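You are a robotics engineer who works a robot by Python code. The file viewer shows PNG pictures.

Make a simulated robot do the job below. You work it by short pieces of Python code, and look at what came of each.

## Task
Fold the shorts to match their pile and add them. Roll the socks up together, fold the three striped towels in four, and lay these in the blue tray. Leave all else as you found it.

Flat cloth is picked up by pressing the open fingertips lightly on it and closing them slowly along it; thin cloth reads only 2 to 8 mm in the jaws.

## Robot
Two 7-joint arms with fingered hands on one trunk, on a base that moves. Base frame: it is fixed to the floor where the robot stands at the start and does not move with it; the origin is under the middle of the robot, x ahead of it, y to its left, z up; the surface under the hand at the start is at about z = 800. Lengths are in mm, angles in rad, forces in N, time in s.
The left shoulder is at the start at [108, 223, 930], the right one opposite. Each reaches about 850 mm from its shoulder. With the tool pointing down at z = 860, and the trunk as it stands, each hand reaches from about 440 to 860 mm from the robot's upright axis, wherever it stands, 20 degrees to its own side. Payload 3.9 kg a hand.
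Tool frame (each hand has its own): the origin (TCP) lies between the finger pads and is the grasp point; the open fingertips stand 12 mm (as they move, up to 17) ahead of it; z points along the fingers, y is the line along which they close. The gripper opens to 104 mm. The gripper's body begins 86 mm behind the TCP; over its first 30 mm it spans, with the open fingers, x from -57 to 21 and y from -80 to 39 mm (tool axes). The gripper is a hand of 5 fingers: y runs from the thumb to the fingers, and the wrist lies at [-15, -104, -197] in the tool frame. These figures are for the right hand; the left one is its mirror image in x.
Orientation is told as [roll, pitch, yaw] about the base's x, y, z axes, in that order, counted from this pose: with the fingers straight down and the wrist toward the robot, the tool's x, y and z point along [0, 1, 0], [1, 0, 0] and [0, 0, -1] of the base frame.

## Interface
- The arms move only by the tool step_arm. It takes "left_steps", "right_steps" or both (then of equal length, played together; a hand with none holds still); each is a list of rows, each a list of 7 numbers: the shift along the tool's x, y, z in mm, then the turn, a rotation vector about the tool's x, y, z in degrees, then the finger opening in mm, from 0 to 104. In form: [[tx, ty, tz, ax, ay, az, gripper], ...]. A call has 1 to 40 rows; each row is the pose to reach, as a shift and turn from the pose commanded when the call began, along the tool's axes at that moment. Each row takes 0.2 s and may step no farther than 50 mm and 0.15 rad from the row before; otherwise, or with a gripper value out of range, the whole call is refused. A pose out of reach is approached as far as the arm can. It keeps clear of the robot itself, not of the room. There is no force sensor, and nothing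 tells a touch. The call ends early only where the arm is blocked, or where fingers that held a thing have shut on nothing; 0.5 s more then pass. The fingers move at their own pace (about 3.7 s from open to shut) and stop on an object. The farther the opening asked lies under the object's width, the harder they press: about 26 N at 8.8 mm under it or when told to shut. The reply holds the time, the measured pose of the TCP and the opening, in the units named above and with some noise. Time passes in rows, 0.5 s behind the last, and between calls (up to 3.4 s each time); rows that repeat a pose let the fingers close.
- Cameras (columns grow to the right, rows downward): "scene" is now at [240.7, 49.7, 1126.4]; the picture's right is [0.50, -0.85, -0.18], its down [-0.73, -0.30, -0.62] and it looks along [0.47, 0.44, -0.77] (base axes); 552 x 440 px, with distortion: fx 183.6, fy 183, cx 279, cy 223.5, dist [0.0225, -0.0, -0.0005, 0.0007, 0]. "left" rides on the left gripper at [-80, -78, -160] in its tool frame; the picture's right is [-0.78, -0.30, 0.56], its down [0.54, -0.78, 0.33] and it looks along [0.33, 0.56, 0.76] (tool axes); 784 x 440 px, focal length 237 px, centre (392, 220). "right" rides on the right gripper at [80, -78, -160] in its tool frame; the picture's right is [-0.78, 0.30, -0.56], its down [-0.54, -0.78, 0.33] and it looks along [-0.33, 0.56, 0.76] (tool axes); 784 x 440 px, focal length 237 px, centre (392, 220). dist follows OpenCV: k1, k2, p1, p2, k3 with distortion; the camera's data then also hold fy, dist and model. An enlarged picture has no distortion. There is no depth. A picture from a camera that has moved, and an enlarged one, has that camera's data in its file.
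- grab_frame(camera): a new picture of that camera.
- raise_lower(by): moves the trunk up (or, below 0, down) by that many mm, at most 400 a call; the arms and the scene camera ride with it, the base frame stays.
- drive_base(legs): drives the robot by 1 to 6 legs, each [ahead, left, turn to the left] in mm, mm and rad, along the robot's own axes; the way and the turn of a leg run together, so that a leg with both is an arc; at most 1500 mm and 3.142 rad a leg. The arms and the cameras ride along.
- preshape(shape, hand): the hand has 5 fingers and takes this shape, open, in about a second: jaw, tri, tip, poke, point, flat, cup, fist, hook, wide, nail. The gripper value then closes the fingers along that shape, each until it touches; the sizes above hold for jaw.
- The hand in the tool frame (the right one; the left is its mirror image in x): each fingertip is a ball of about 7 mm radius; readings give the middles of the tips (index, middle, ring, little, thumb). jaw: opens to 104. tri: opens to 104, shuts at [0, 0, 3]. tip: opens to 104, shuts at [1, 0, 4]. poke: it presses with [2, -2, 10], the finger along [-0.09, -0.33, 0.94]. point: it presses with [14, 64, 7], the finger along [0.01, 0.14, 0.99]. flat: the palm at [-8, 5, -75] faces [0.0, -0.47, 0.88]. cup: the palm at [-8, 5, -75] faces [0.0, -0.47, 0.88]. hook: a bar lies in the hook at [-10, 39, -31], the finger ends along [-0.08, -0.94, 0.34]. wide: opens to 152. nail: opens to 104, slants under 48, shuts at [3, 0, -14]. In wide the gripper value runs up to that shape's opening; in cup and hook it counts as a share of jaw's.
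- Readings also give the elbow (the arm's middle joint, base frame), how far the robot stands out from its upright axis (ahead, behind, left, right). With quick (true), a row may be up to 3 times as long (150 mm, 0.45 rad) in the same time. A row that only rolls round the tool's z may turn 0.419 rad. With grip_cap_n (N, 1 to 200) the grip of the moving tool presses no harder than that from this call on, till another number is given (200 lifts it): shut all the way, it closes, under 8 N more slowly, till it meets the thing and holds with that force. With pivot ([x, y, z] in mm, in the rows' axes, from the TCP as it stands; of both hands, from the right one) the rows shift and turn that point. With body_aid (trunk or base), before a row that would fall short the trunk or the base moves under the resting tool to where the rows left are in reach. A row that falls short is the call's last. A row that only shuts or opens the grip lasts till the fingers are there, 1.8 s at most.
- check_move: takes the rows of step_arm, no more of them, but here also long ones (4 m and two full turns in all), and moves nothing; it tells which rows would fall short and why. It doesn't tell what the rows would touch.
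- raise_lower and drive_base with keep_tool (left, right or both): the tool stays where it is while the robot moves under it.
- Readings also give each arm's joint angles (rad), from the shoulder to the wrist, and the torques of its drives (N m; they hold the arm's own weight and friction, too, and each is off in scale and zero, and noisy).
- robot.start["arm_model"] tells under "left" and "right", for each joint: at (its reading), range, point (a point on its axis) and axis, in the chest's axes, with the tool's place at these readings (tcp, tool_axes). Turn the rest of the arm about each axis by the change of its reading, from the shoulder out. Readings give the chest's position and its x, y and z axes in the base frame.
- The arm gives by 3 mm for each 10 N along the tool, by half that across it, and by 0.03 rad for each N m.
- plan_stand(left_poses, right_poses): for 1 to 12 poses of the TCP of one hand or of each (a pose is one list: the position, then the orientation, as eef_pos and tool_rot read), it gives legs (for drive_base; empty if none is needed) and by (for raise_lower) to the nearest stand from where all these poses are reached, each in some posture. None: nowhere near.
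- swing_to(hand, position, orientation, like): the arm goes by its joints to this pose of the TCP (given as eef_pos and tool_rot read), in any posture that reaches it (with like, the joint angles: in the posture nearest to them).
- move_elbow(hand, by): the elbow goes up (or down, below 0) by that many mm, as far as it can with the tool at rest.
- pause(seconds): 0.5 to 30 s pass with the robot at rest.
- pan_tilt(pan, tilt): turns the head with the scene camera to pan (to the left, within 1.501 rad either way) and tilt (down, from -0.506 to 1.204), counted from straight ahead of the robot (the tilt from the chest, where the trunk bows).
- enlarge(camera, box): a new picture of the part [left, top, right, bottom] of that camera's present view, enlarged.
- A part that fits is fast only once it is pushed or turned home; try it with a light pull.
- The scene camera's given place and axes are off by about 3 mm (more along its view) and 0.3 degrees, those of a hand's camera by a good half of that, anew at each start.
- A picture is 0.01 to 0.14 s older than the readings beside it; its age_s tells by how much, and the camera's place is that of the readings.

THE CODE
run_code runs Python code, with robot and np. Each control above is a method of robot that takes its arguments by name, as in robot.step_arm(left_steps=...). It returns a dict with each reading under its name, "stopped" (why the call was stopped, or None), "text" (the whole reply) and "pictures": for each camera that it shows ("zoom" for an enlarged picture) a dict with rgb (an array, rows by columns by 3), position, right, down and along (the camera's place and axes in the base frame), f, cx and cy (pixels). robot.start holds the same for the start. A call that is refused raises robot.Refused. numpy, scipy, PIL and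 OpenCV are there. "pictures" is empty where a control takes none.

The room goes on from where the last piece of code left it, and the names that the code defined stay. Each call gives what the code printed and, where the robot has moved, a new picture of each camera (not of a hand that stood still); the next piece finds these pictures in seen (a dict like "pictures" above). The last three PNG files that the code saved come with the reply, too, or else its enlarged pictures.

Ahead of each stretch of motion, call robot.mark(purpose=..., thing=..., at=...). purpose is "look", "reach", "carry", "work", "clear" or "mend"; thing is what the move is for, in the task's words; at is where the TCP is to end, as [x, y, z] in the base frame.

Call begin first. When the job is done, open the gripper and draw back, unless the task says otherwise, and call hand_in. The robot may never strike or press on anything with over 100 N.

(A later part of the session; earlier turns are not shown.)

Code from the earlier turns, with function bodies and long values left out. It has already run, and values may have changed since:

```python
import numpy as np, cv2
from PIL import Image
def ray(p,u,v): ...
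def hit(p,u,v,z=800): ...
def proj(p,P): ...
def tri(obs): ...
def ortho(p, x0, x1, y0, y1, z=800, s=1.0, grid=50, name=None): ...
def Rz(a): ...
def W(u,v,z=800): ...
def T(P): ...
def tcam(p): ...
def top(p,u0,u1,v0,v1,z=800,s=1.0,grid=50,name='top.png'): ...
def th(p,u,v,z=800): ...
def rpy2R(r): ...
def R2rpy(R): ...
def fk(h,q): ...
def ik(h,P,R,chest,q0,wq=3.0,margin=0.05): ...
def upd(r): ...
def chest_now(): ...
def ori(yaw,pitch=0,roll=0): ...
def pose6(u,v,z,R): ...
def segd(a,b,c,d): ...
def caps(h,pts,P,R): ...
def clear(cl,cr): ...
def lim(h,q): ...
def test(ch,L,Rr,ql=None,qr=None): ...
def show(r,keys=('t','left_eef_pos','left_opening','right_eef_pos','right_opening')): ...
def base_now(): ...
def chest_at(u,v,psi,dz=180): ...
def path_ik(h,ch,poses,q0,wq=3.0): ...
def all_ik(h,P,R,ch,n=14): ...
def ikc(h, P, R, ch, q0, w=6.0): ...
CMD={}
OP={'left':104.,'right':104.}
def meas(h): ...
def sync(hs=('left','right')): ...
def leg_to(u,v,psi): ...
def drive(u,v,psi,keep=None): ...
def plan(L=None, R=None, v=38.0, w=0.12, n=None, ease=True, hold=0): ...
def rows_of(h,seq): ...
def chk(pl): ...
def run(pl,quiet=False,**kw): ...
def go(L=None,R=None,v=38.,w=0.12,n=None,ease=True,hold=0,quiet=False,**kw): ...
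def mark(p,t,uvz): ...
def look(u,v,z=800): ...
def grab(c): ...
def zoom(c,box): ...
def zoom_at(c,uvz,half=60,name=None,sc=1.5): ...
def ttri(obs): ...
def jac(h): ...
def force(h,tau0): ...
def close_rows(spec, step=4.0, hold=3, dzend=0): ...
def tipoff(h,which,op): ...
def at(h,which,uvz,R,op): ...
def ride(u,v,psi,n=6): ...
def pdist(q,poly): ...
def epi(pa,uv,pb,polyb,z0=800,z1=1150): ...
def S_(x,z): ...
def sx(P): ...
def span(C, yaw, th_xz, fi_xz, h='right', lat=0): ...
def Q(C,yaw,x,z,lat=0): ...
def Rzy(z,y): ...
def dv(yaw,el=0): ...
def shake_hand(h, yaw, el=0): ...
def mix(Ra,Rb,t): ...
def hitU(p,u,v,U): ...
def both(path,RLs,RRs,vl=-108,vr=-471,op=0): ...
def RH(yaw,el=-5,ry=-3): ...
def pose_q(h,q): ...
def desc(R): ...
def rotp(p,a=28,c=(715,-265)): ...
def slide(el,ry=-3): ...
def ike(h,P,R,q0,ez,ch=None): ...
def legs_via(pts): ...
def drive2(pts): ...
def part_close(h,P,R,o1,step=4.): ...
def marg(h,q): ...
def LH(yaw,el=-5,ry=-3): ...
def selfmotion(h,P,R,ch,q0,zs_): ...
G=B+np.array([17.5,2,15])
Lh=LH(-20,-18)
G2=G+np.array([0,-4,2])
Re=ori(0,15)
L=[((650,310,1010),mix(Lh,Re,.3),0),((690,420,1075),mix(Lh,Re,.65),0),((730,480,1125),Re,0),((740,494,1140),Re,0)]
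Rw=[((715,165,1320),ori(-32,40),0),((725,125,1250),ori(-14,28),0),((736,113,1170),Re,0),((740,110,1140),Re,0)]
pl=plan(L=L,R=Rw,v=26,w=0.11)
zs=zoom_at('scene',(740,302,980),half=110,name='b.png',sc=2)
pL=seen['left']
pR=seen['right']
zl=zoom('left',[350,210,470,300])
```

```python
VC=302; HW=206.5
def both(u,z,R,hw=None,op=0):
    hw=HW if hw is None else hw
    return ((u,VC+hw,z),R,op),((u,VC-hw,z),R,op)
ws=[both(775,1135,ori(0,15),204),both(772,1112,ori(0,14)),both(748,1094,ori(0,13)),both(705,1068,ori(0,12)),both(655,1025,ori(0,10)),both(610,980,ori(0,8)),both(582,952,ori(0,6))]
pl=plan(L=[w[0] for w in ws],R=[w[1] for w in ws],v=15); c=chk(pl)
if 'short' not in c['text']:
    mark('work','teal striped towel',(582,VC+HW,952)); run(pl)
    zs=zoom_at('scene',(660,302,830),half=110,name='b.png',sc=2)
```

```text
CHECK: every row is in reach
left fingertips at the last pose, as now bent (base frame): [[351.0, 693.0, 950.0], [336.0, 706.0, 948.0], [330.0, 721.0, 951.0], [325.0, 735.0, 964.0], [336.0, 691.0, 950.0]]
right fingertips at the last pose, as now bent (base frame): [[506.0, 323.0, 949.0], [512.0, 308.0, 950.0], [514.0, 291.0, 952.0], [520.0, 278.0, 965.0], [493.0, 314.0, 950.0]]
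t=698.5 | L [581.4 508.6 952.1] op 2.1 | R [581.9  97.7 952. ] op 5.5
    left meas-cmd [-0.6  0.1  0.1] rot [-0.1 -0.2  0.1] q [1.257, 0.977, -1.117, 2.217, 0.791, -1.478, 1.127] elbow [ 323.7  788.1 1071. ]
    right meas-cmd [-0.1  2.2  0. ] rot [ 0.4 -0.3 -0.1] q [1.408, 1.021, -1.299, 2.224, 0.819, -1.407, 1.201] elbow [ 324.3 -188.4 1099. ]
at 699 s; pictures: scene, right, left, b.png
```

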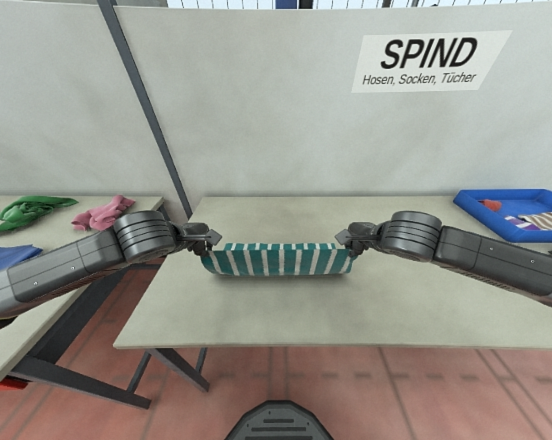

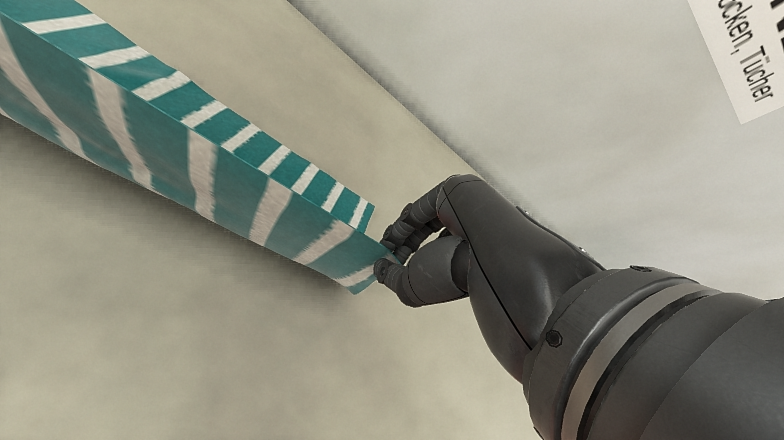

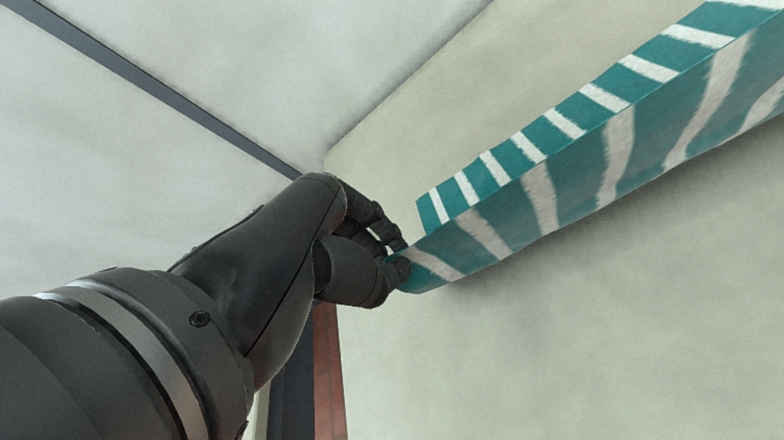

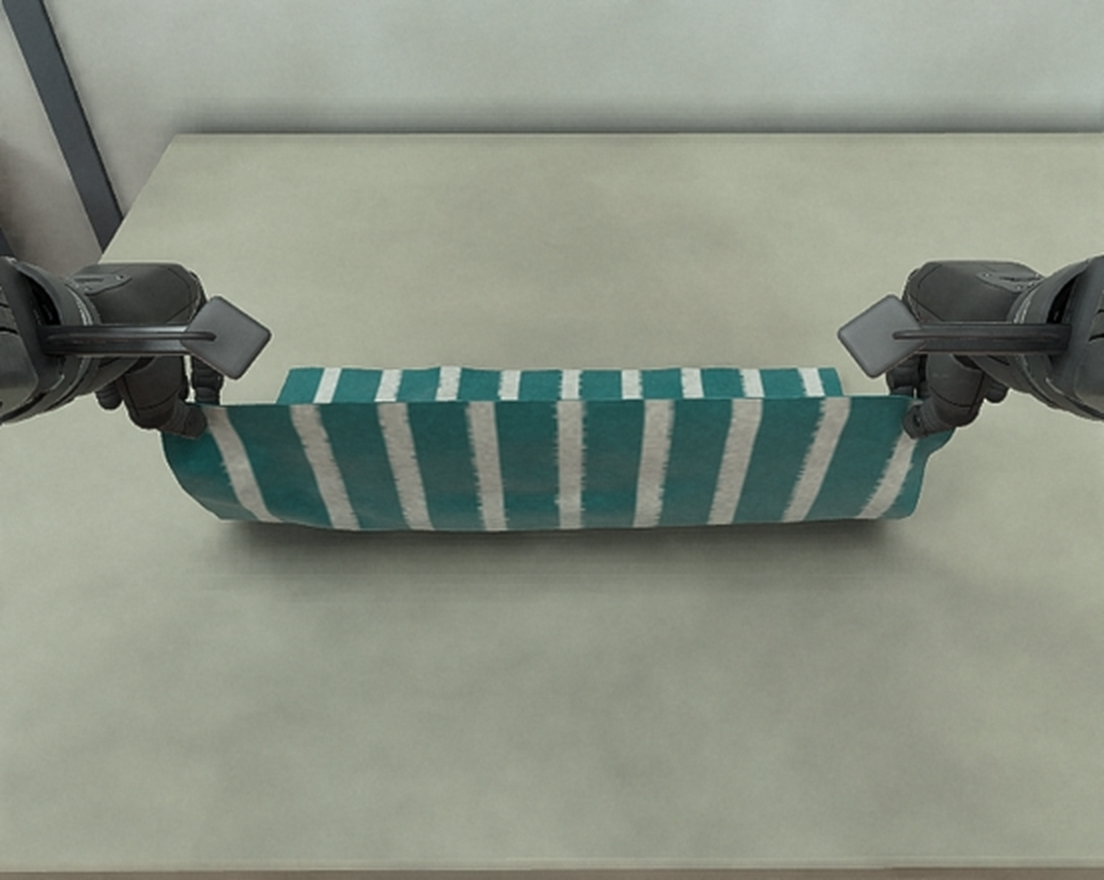

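```python
pL=seen['left']; pR=seen['right']
print('HL',ttri([(zs,290/2,368/2),(pL,416,201)]),th(pL,416,201,803),th(zs,290/2,368/2,803))
print('HR',ttri([(zs,834/2,367/2),(pR,375,206)]),th(pR,375,206,803),th(zs,834/2,367/2,803))
print('mid',th(zs,570/2,370/2,803))
zl=zoom('left',[350,180,500,300]); Image.fromarray(zl['rgb']).resize((zl['rgb'].shape[1]*3//2,zl['rgb'].shape[0]*3//2),Image.LANCZOS).save('a.png')
zr=zoom('right',[284,180,434,300]); Image.fromarray(zr['rgb']).resize((zr['rgb'].shape[1]*3//2,zr['rgb'].shape[0]*3//2),Image.LANCZOS).save('b.png')
```

```text
HL (array([702.5, 496.9, 870.6]), array([0.9, 0.9])) [766.4 516.4 803. ] [767.6 524.  803. ]
HR (array([725.7,  88.6, 846.8]), array([0.9, 0.9])) [767.4  73.9 803. ] [767.5  70.  803. ]
mid [764.6 290.5 803. ]
at 699 s; pictures: a.png, b.png
```

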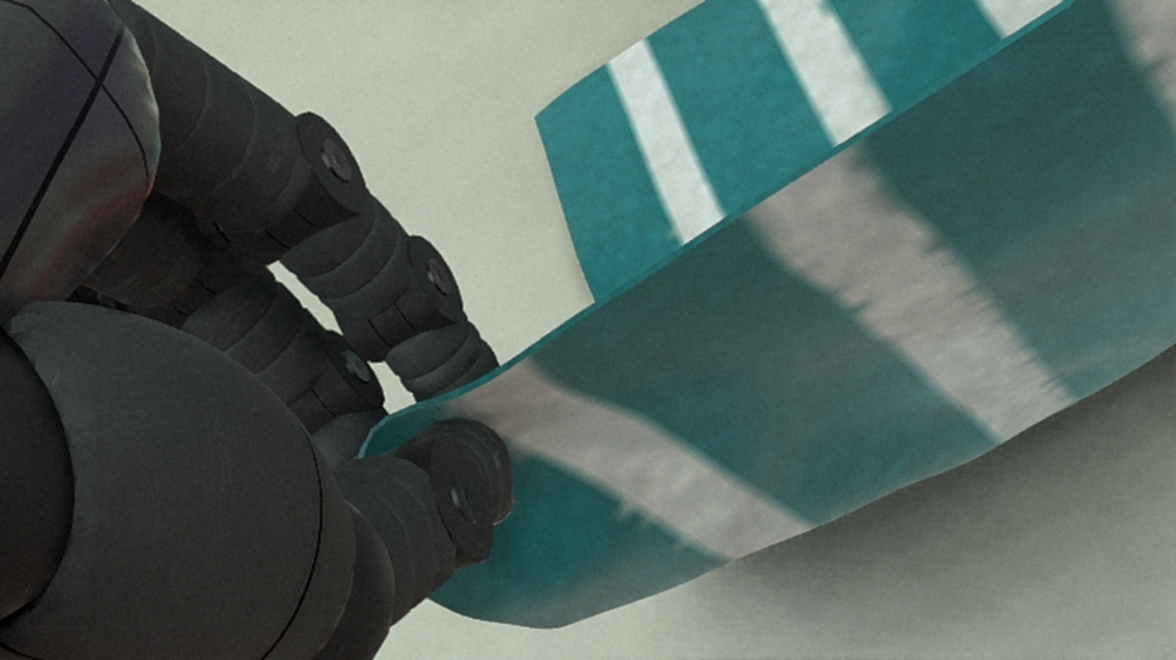

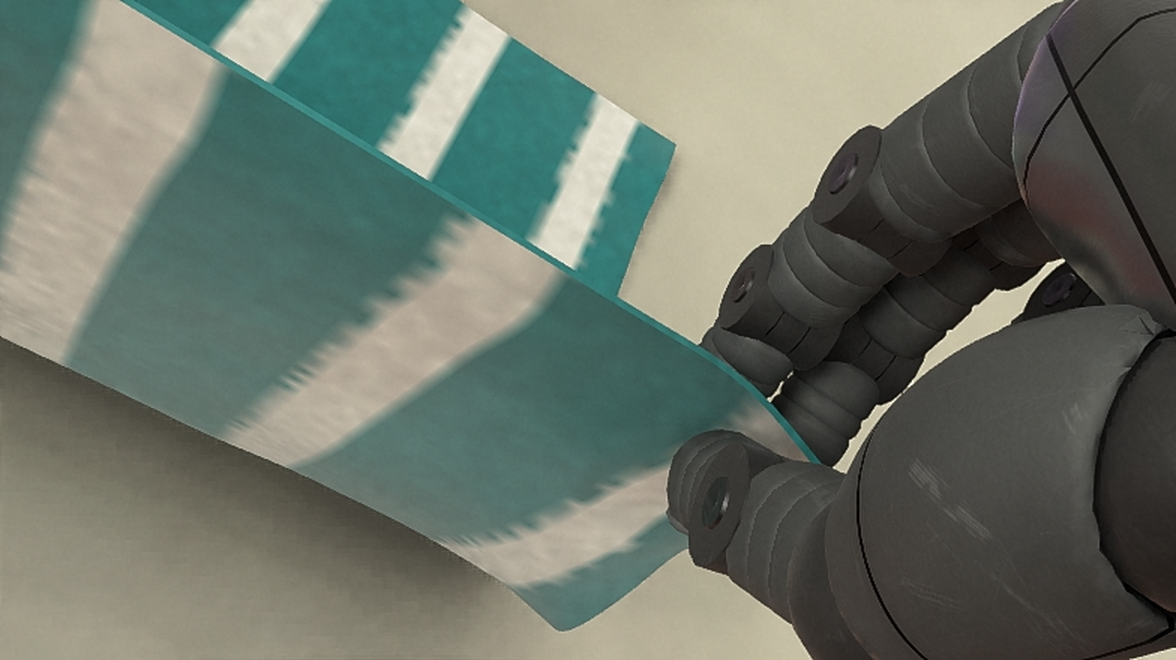

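```python
VC=298.5
ws=[both(635,936,ori(0,3),206),both(695,890,ori(0,-3),206),both(735,846,ori(0,-8),205.5),both(748,822,ori(0,-10),205)]
pl=plan(L=[w[0] for w in ws],R=[w[1] for w in ws],v=15); c=chk(pl)
if 'short' not in c['text']:
    mark('work','teal striped towel',(748,VC+205,822)); run(pl)
    zs=zoom_at('scene',(690,298,810),half=100,name='c.png',sc=2)
    zl=zoom('left',[330,170,560,340]); Image.fromarray(zl['rgb']).resize((zl['rgb'].shape[1]*3//2,zl['rgb'].shape[0]*3//2),Image.LANCZOS).save('a.png')
    zr=zoom('right',[224,170,454,340]); Image.fromarray(zr['rgb']).resize((zr['rgb'].shape[1]*3//2,zr['rgb'].shape[0]*3//2),Image.LANCZOS).save('b.png')
```

```text
CHECK: every row is in reach
left fingertips at the last pose, as now bent (base frame): [[505.0, 752.0, 817.0], [490.0, 766.0, 818.0], [485.0, 781.0, 821.0], [483.0, 796.0, 833.0], [491.0, 751.0, 822.0]]
right fingertips at the last pose, as now bent (base frame): [[658.0, 386.0, 817.0], [665.0, 371.0, 818.0], [668.0, 354.0, 821.0], [676.0, 342.0, 833.0], [647.0, 376.0, 822.0]]
t=703.2 | L [748.3 503.1 822.7] op 2.1 | R [748.   95.4 822.2] op 5.5
    left meas-cmd [ 0.3 -0.4  0.7] rot [-0.   0.  -0.1] q [1.267, 0.51, -1.203, 1.166, 0.929, -1.21, 0.632] elbow [ 414.4  670.8 1035.1]
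    right meas-cmd [0.  1.9 0.2] rot [ 0.3 -0.3  0.1] q [1.353, 0.564, -1.379, 1.185, 1.04, -1.124, 0.681] elbow [ 416.5  -77.5 1058. ]
at 703 s; pictures: scene, right, left, c.png, a.png, b.png
```

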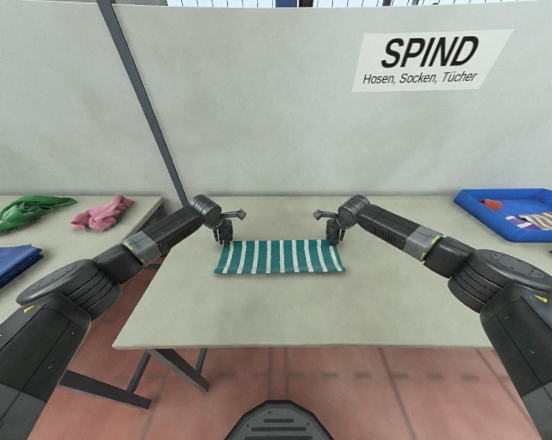

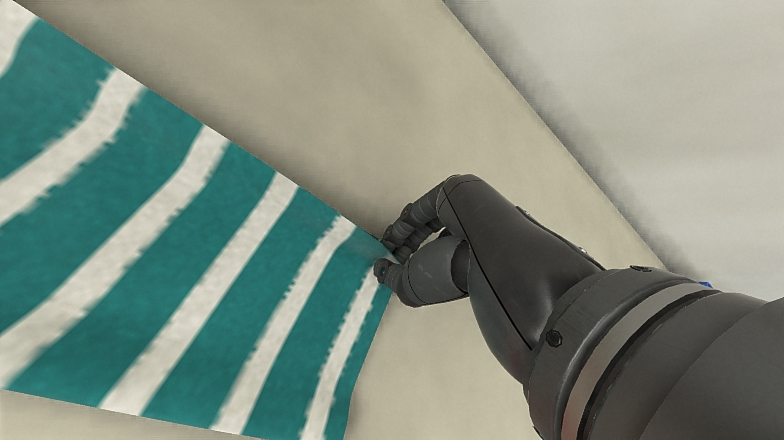

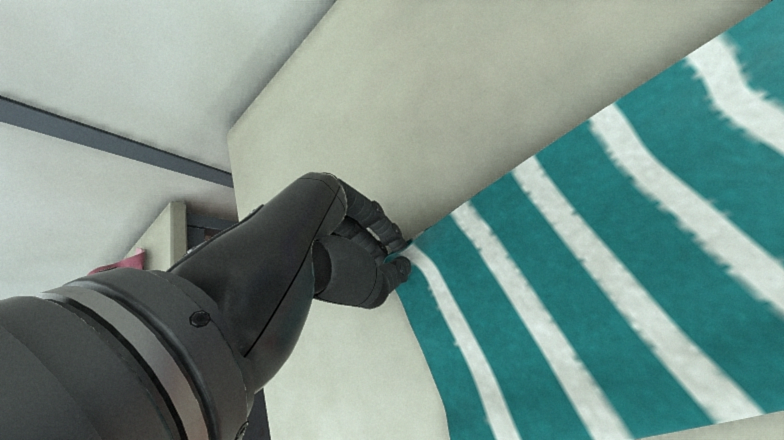

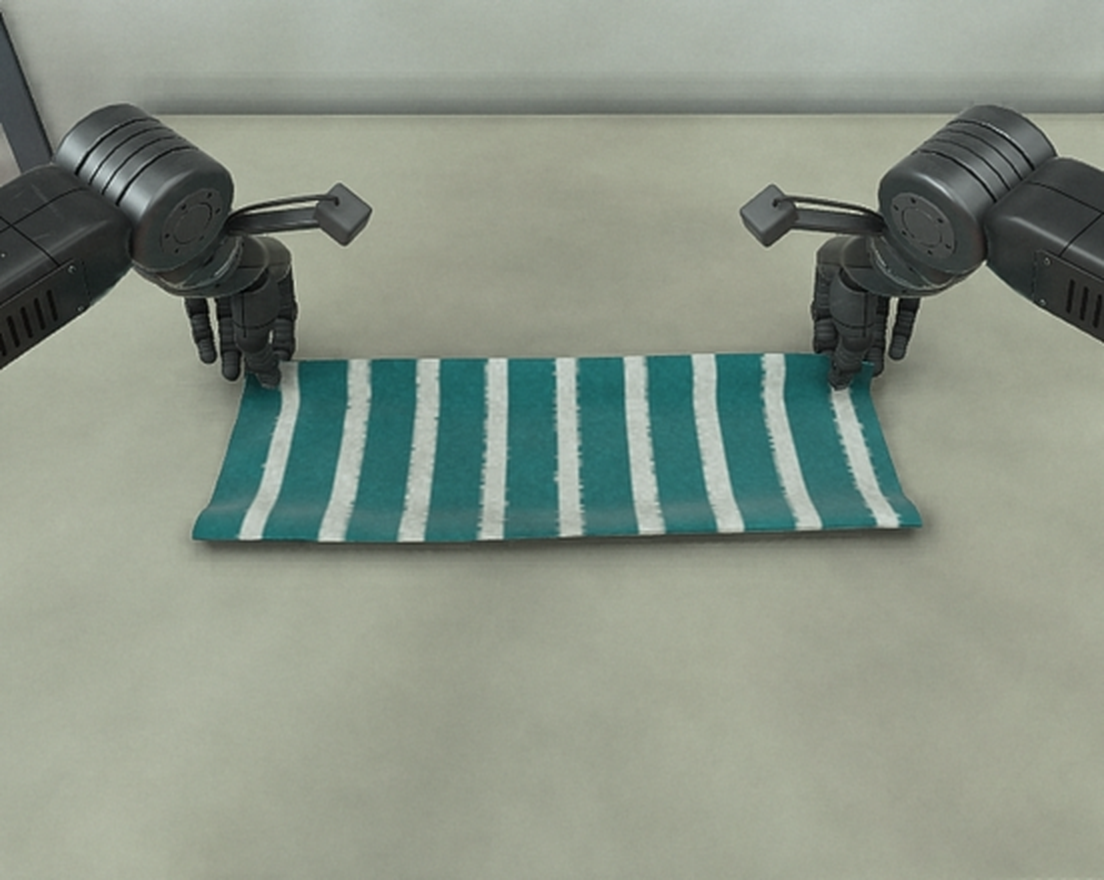

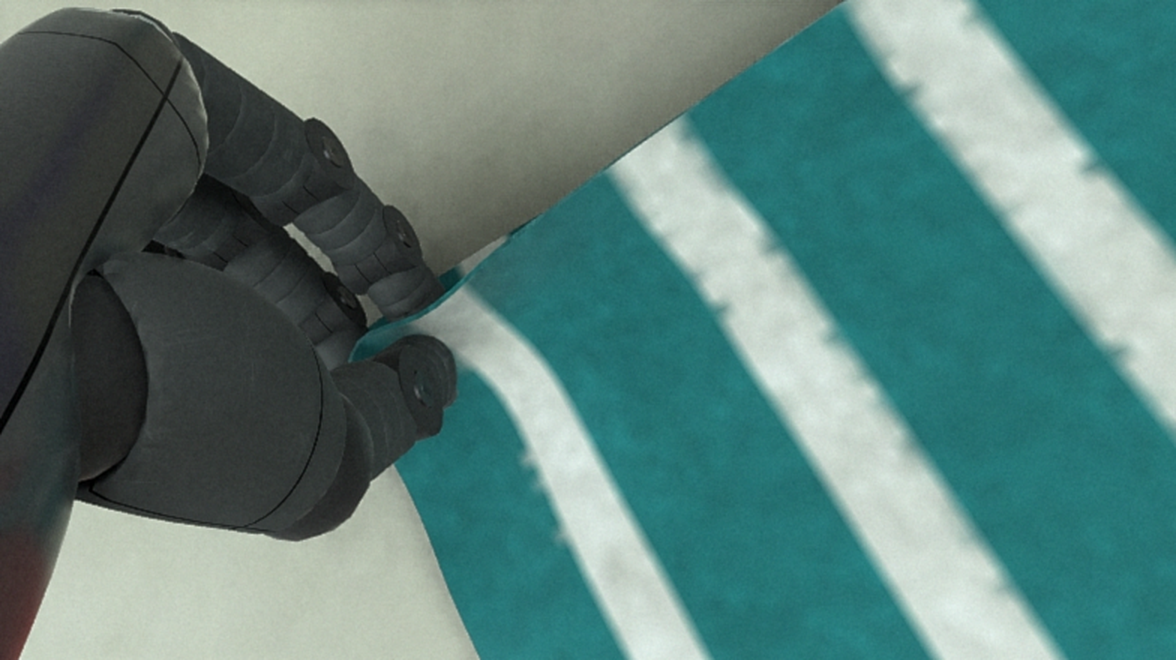

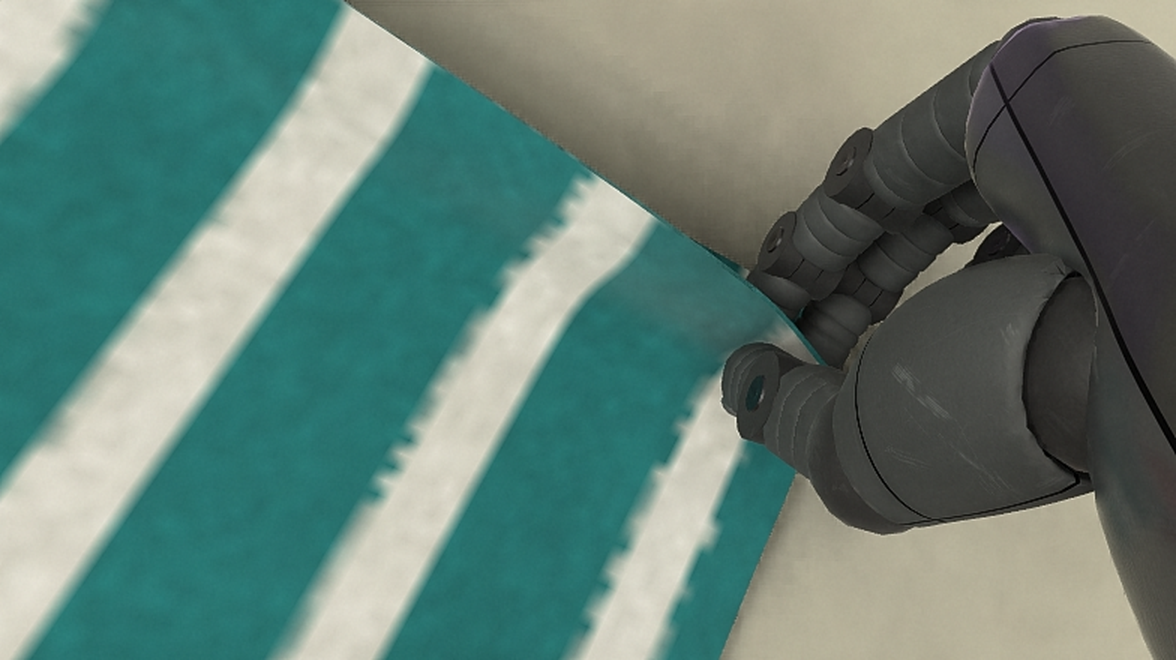

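```python
R0_=ori(0,-10); pl={}
tl=np.array([748,VC+205,822])+T(R0_@tipoff('left','thumb',2)); tr=np.array([748,VC-205,822])+T(R0_@tipoff('right','thumb',2))
L=[at('left','thumb',tl+np.array([-d,0,dz]),ori(0,p),o) for o,p,d,dz in ((10,-8,0,0),(22,-5,0,0),(34,-2,1,1))]
Rw=[at('right','thumb',tr+np.array([-d,0,dz]),ori(0,p),o) for o,p,d,dz in ((10,-8,0,0),(22,-5,0,0),(34,-2,1,1))]
mark('clear','teal striped towel',(690,340,915))
p1=plan(L=L,R=Rw,v=3.2,ease=False,hold=2); print(len(p1['left']))
keep=(dict(CMD),dict(OP))
for h in p1: CMD[h]=p1[h][-1][:2]; OP[h]=p1[h][-1][2]
L2=[((750,505,850),ori(0,0),38),((735,470,905),ori(-20,2),48),((710,400,925),ori(-55,2),60),((692,335,915),ori(-86,1.5),70)]
R2=[((750,92,850),ori(0,0),38),((735,80,905),ori(4,4),42),((690,55,960),ori(12,8),45),((640,35,990),ori(22,12),45)]
p2=plan(L=L2,R=R2,v=28)
CMD.update(keep[0]); OP.update(keep[1])
pl={h:p1[h]+p2[h] for h in p1}; c=chk(pl)
if 'short' not in c['text']:
    run(pl)
    zs=zoom_at('scene',(690,298,810),half=85,name='c.png',sc=2)
    top(zs,560,820,30,570,z=806,s=2.4,name='a.png')
```

```text
7
CHECK: every row is in reach
left fingertips at the last pose, as now bent (base frame): [[507.0, 566.0, 912.0], [519.0, 582.0, 912.0], [534.0, 588.0, 914.0], [548.0, 593.0, 927.0], [504.0, 580.0, 914.0]]
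right fingertips at the last pose, as now bent (base frame): [[579.0, 292.0, 989.0], [590.0, 281.0, 989.0], [599.0, 265.0, 990.0], [608.0, 254.0, 1003.0], [571.0, 279.0, 987.0]]
t=709.2 | L [692.  335.4 915.3] op 69.9 | R [640.3  36.3 990.3] op 43.3
    left meas-cmd [-0.   0.4  0.3] rot [ 0.1 -0.1  0. ] q [1.368, 0.304, -1.093, 1.047, 1.651, -1.325, -0.881] elbow [ 445.8  608.8 1061. ]
    right meas-cmd [0.3 1.3 0.3] rot [0.1 0.1 0. ] q [1.414, 1.19, -1.21, 1.943, 1.216, -0.942, 0.438] elbow [ 277.8 -216.6 1113. ]
at 709 s; pictures: scene, right, left, c.png, a.png
```

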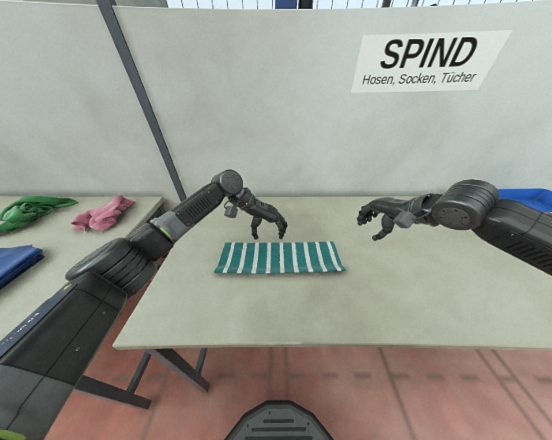

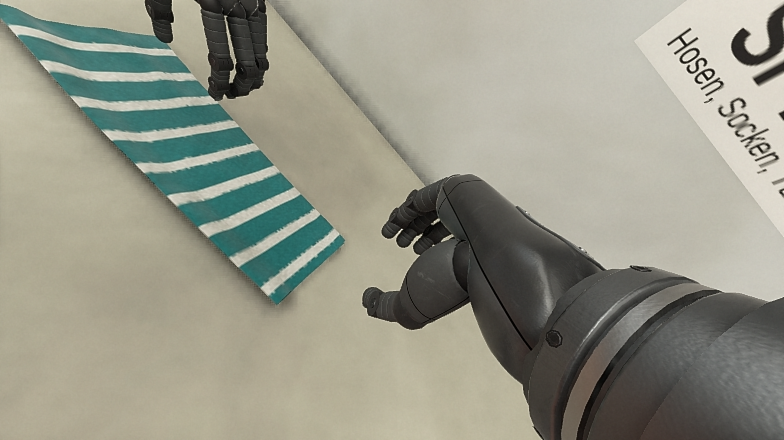

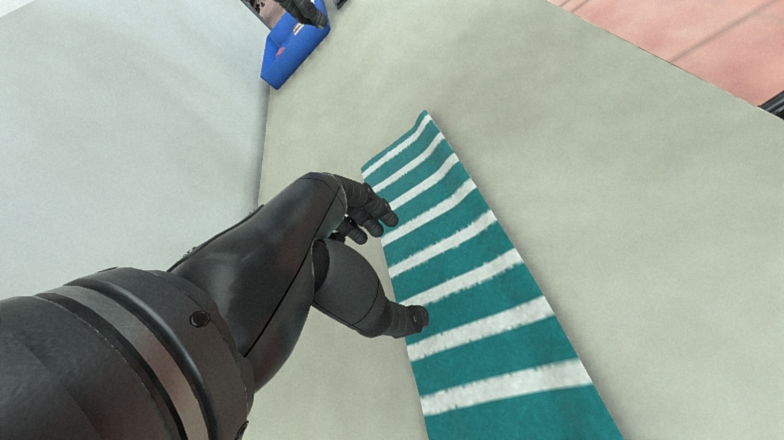

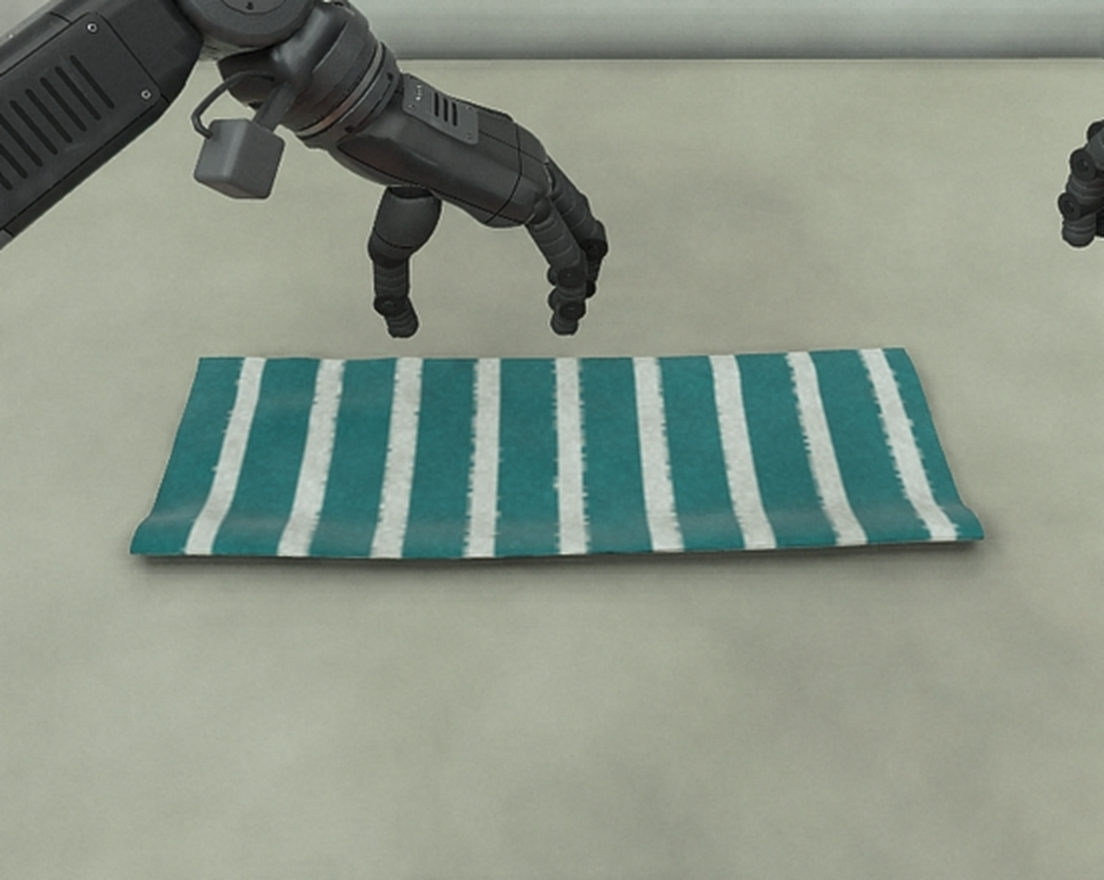

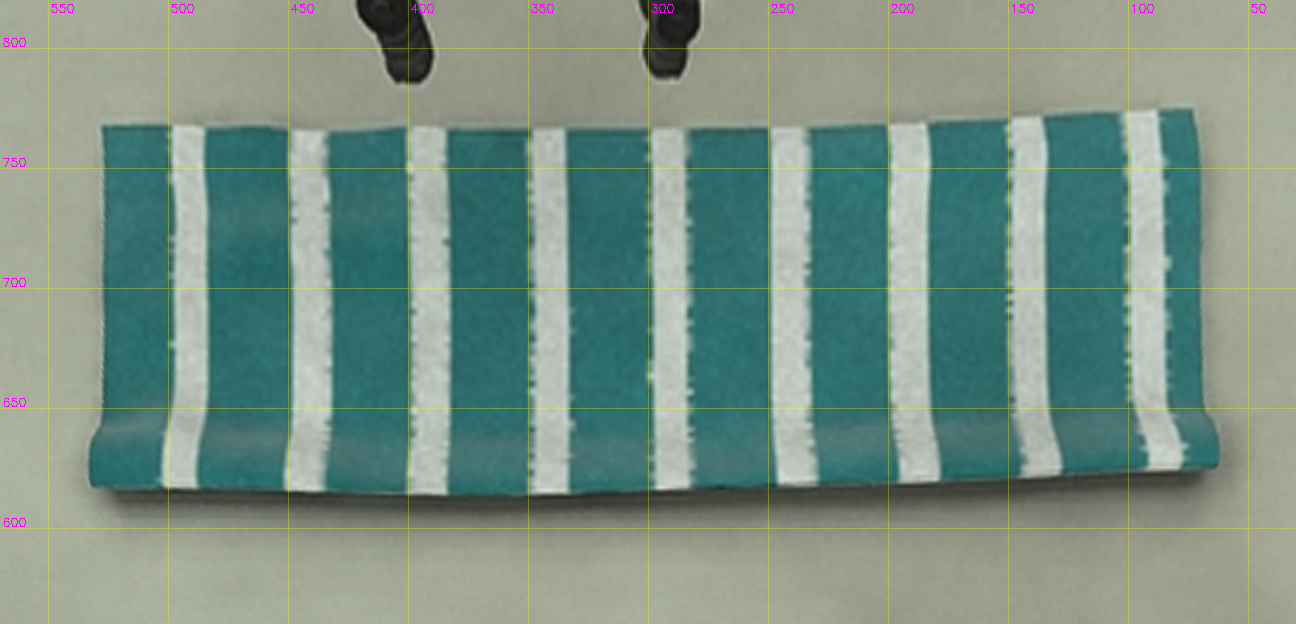

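```python
Rp=ori(-90,1.3)
mark('reach','teal striped towel',(686,305,810))
pl=plan(L=[((687,311,860),Rp,70),((686,305,825),Rp,70),((686,305,809.5),Rp,70)],v=22)
c=chk(pl)
if 'short' not in c['text']:
    run(pl)
    mark('work','teal striped towel',(686,305,810))
    r=run(close_rows({'left':((686,305,809.5),(686,305,809.5),Rp)},step=4,hold=3))
    zs=zoom_at('scene',(690,298,810),half=85,name='c.png',sc=2)
    top(zs,560,820,30,570,z=806,s=2.4,name='a.png')
    zr=zoom_at('right',(690,300,820),half=120,name='b.png')
```

```text
CHECK: every row is in reach
left fingertips at the last pose, as now bent (base frame): [[524.0, 507.0, 806.0], [540.0, 514.0, 806.0], [556.0, 519.0, 811.0], [570.0, 522.0, 824.0], [497.0, 587.0, 806.0]]
t=711.0 | L [685.7 304.9 813. ] op 70.1 | R [639.7  36.3 990.6] op 43.3
    left meas-cmd [-0.3 -0.1  3.5] rot [0.3 0.1 0.1] q [1.244, 0.188, -1.143, 0.878, 1.628, -1.215, -1.073] elbow [ 440.7  570.8 1019. ]
t=717.3 | L [686.4 304.4 812.3] op 10.9 | R [640.1  36.3 990.4] op 43.3
    left meas-cmd [ 0.4 -0.6  2.8] rot [-0.2 -0.1  0.1] q [1.239, 0.19, -1.14, 0.878, 1.632, -1.211, -1.082] elbow [ 439.7  571.2 1018. ]
at 717 s; pictures: scene, left, c.png, a.png, b.png
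```

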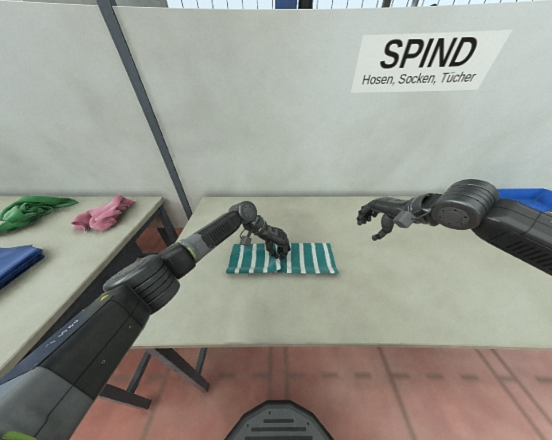

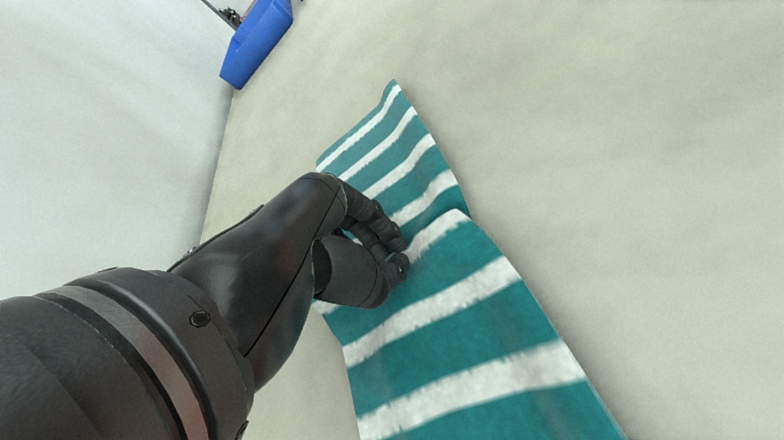

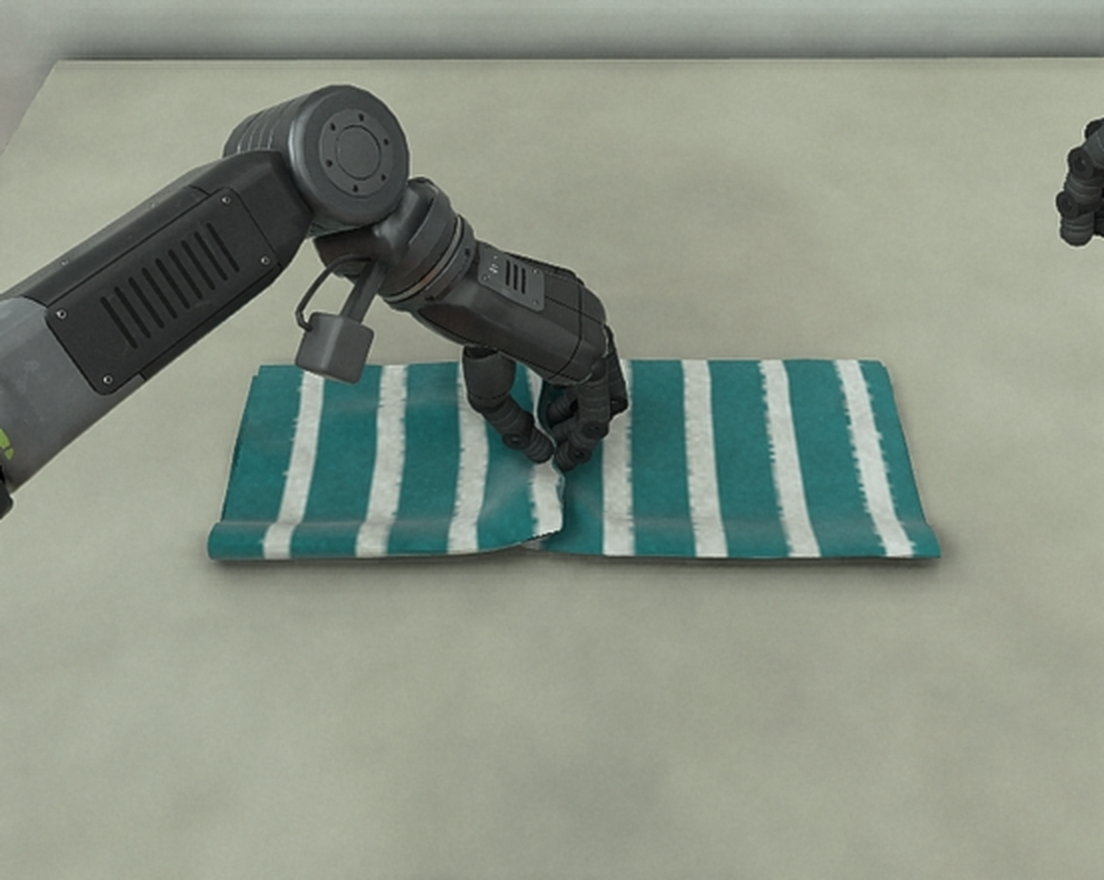

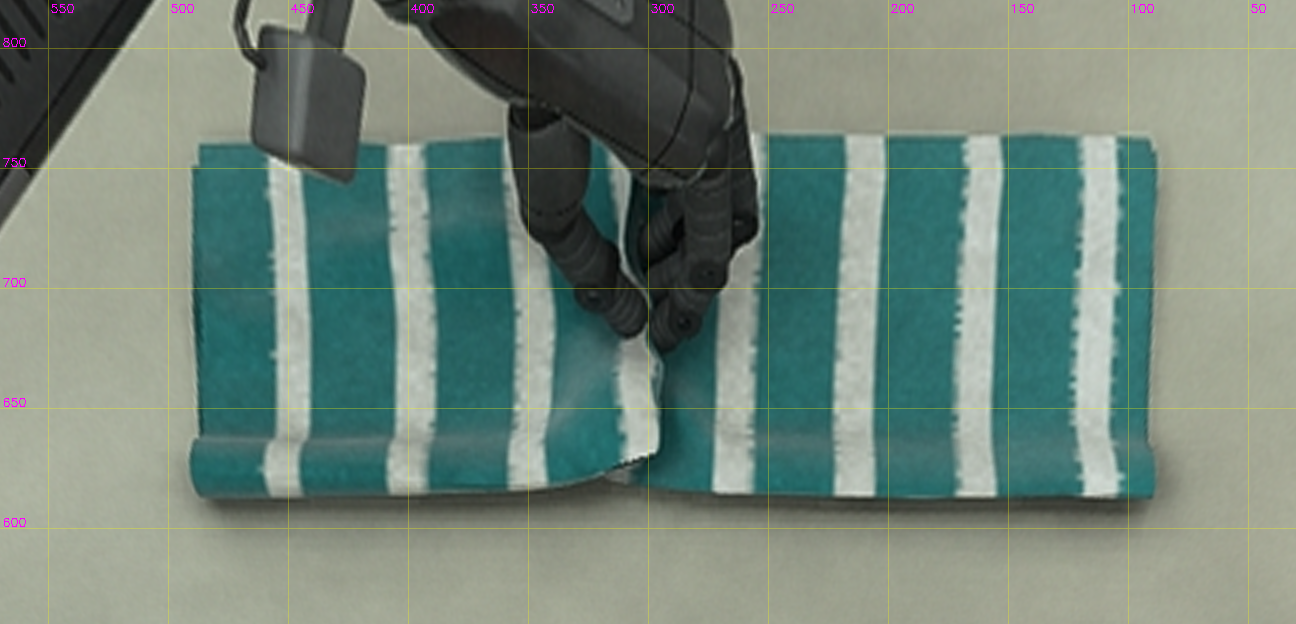

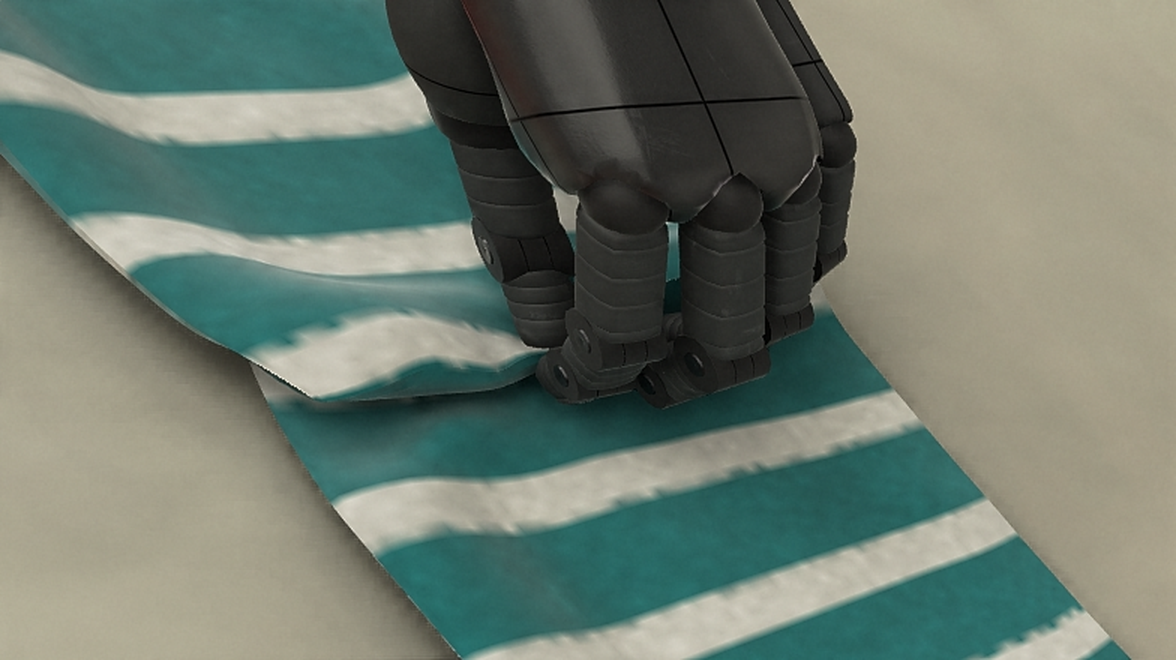

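```python
mark('carry','teal striped towel',(690,295,1130))
pl=plan(L=[((686,301,865),Rp,0),((687,297,990),ori(-90,6),0),((690,295,1130),ori(-88,14),0)],v=18); c=chk(pl)
if 'short' not in c['text']:
    run(pl)
    zs=zoom_at('scene',(690,298,1020),half=75,name='c.png',sc=2)
    pr=grab('right'); Image.fromarray(pr['rgb']).resize((1176,660),Image.LANCZOS).save('b.png')
```

```text
CHECK: every row is in reach
left fingertips at the last pose, as now bent (base frame): [[521.0, 526.0, 1130.0], [536.0, 534.0, 1131.0], [550.0, 543.0, 1131.0], [563.0, 551.0, 1144.0], [519.0, 540.0, 1131.0]]
t=722.2 | L [ 690.4  295.1 1130. ] op 6.3 | R [640.4  36.3 990.4] op 43.3
    left meas-cmd [0.4 0.1 0. ] rot [-0.   0.3 -0.2] q [1.681, 0.195, -0.946, 0.859, 1.857, -1.485, -0.819] elbow [ 461.   575.3 1162. ]
at 724 s; pictures: scene, left, c.png, b.png
```

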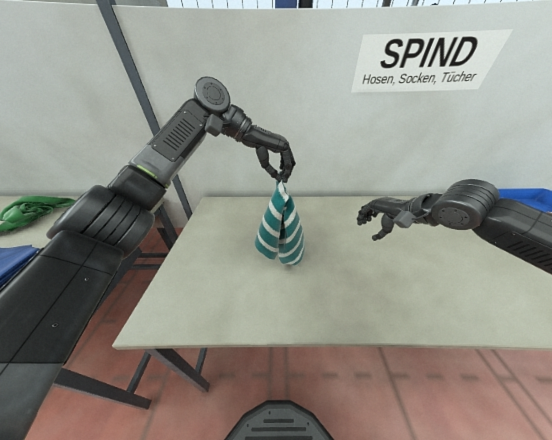

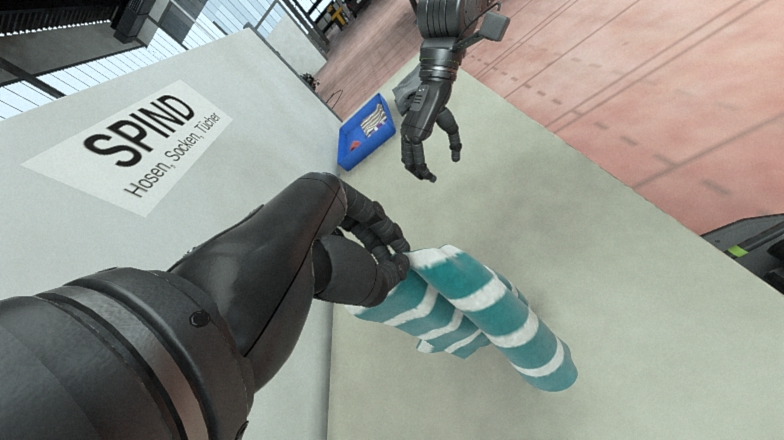

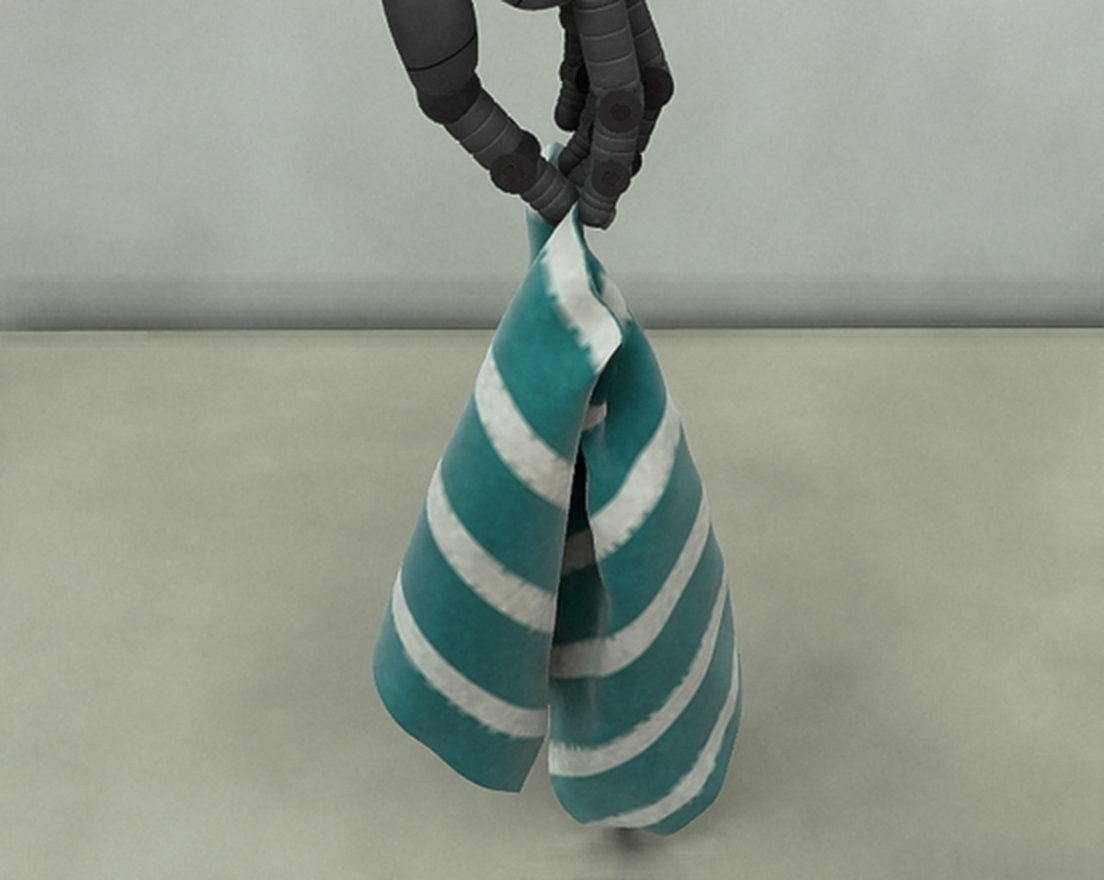

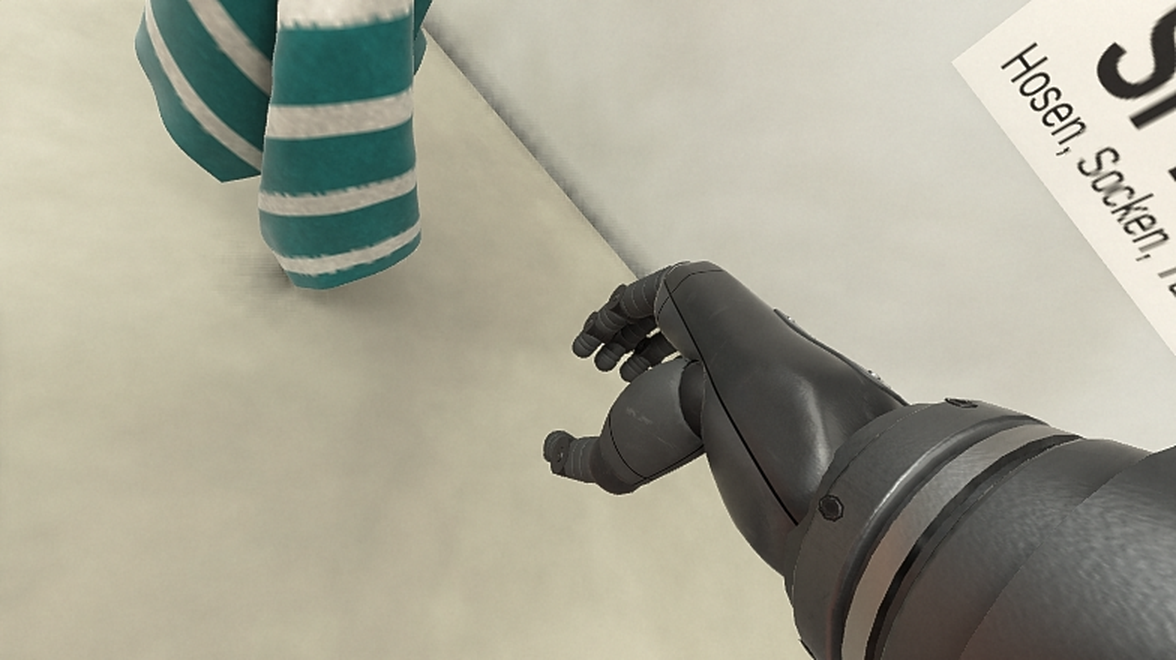

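```python
zs=zoom_at('scene',(690,298,950),half=45,name='c.png',sc=2)
zl=zoom('left',[330,220,620,420]); Image.fromarray(zl['rgb']).resize((zl['rgb'].shape[1]*3//2,zl['rgb'].shape[0]*3//2),Image.LANCZOS).save('a.png')
zr=zoom('right',[60,0,340,220]); Image.fromarray(zr['rgb']).resize((zr['rgb'].shape[1]*3//2,zr['rgb'].shape[0]*3//2),Image.LANCZOS).save('b.png')
print(T(zs['position']),T(zl['position']),T(zr['position']))
```

```text
[ 224.4  301.2 1358.5] [ 607.2  406.5 1267.4] [ 509.1   69.7 1131.8]
at 724 s; pictures: c.png, a.png, b.png
```

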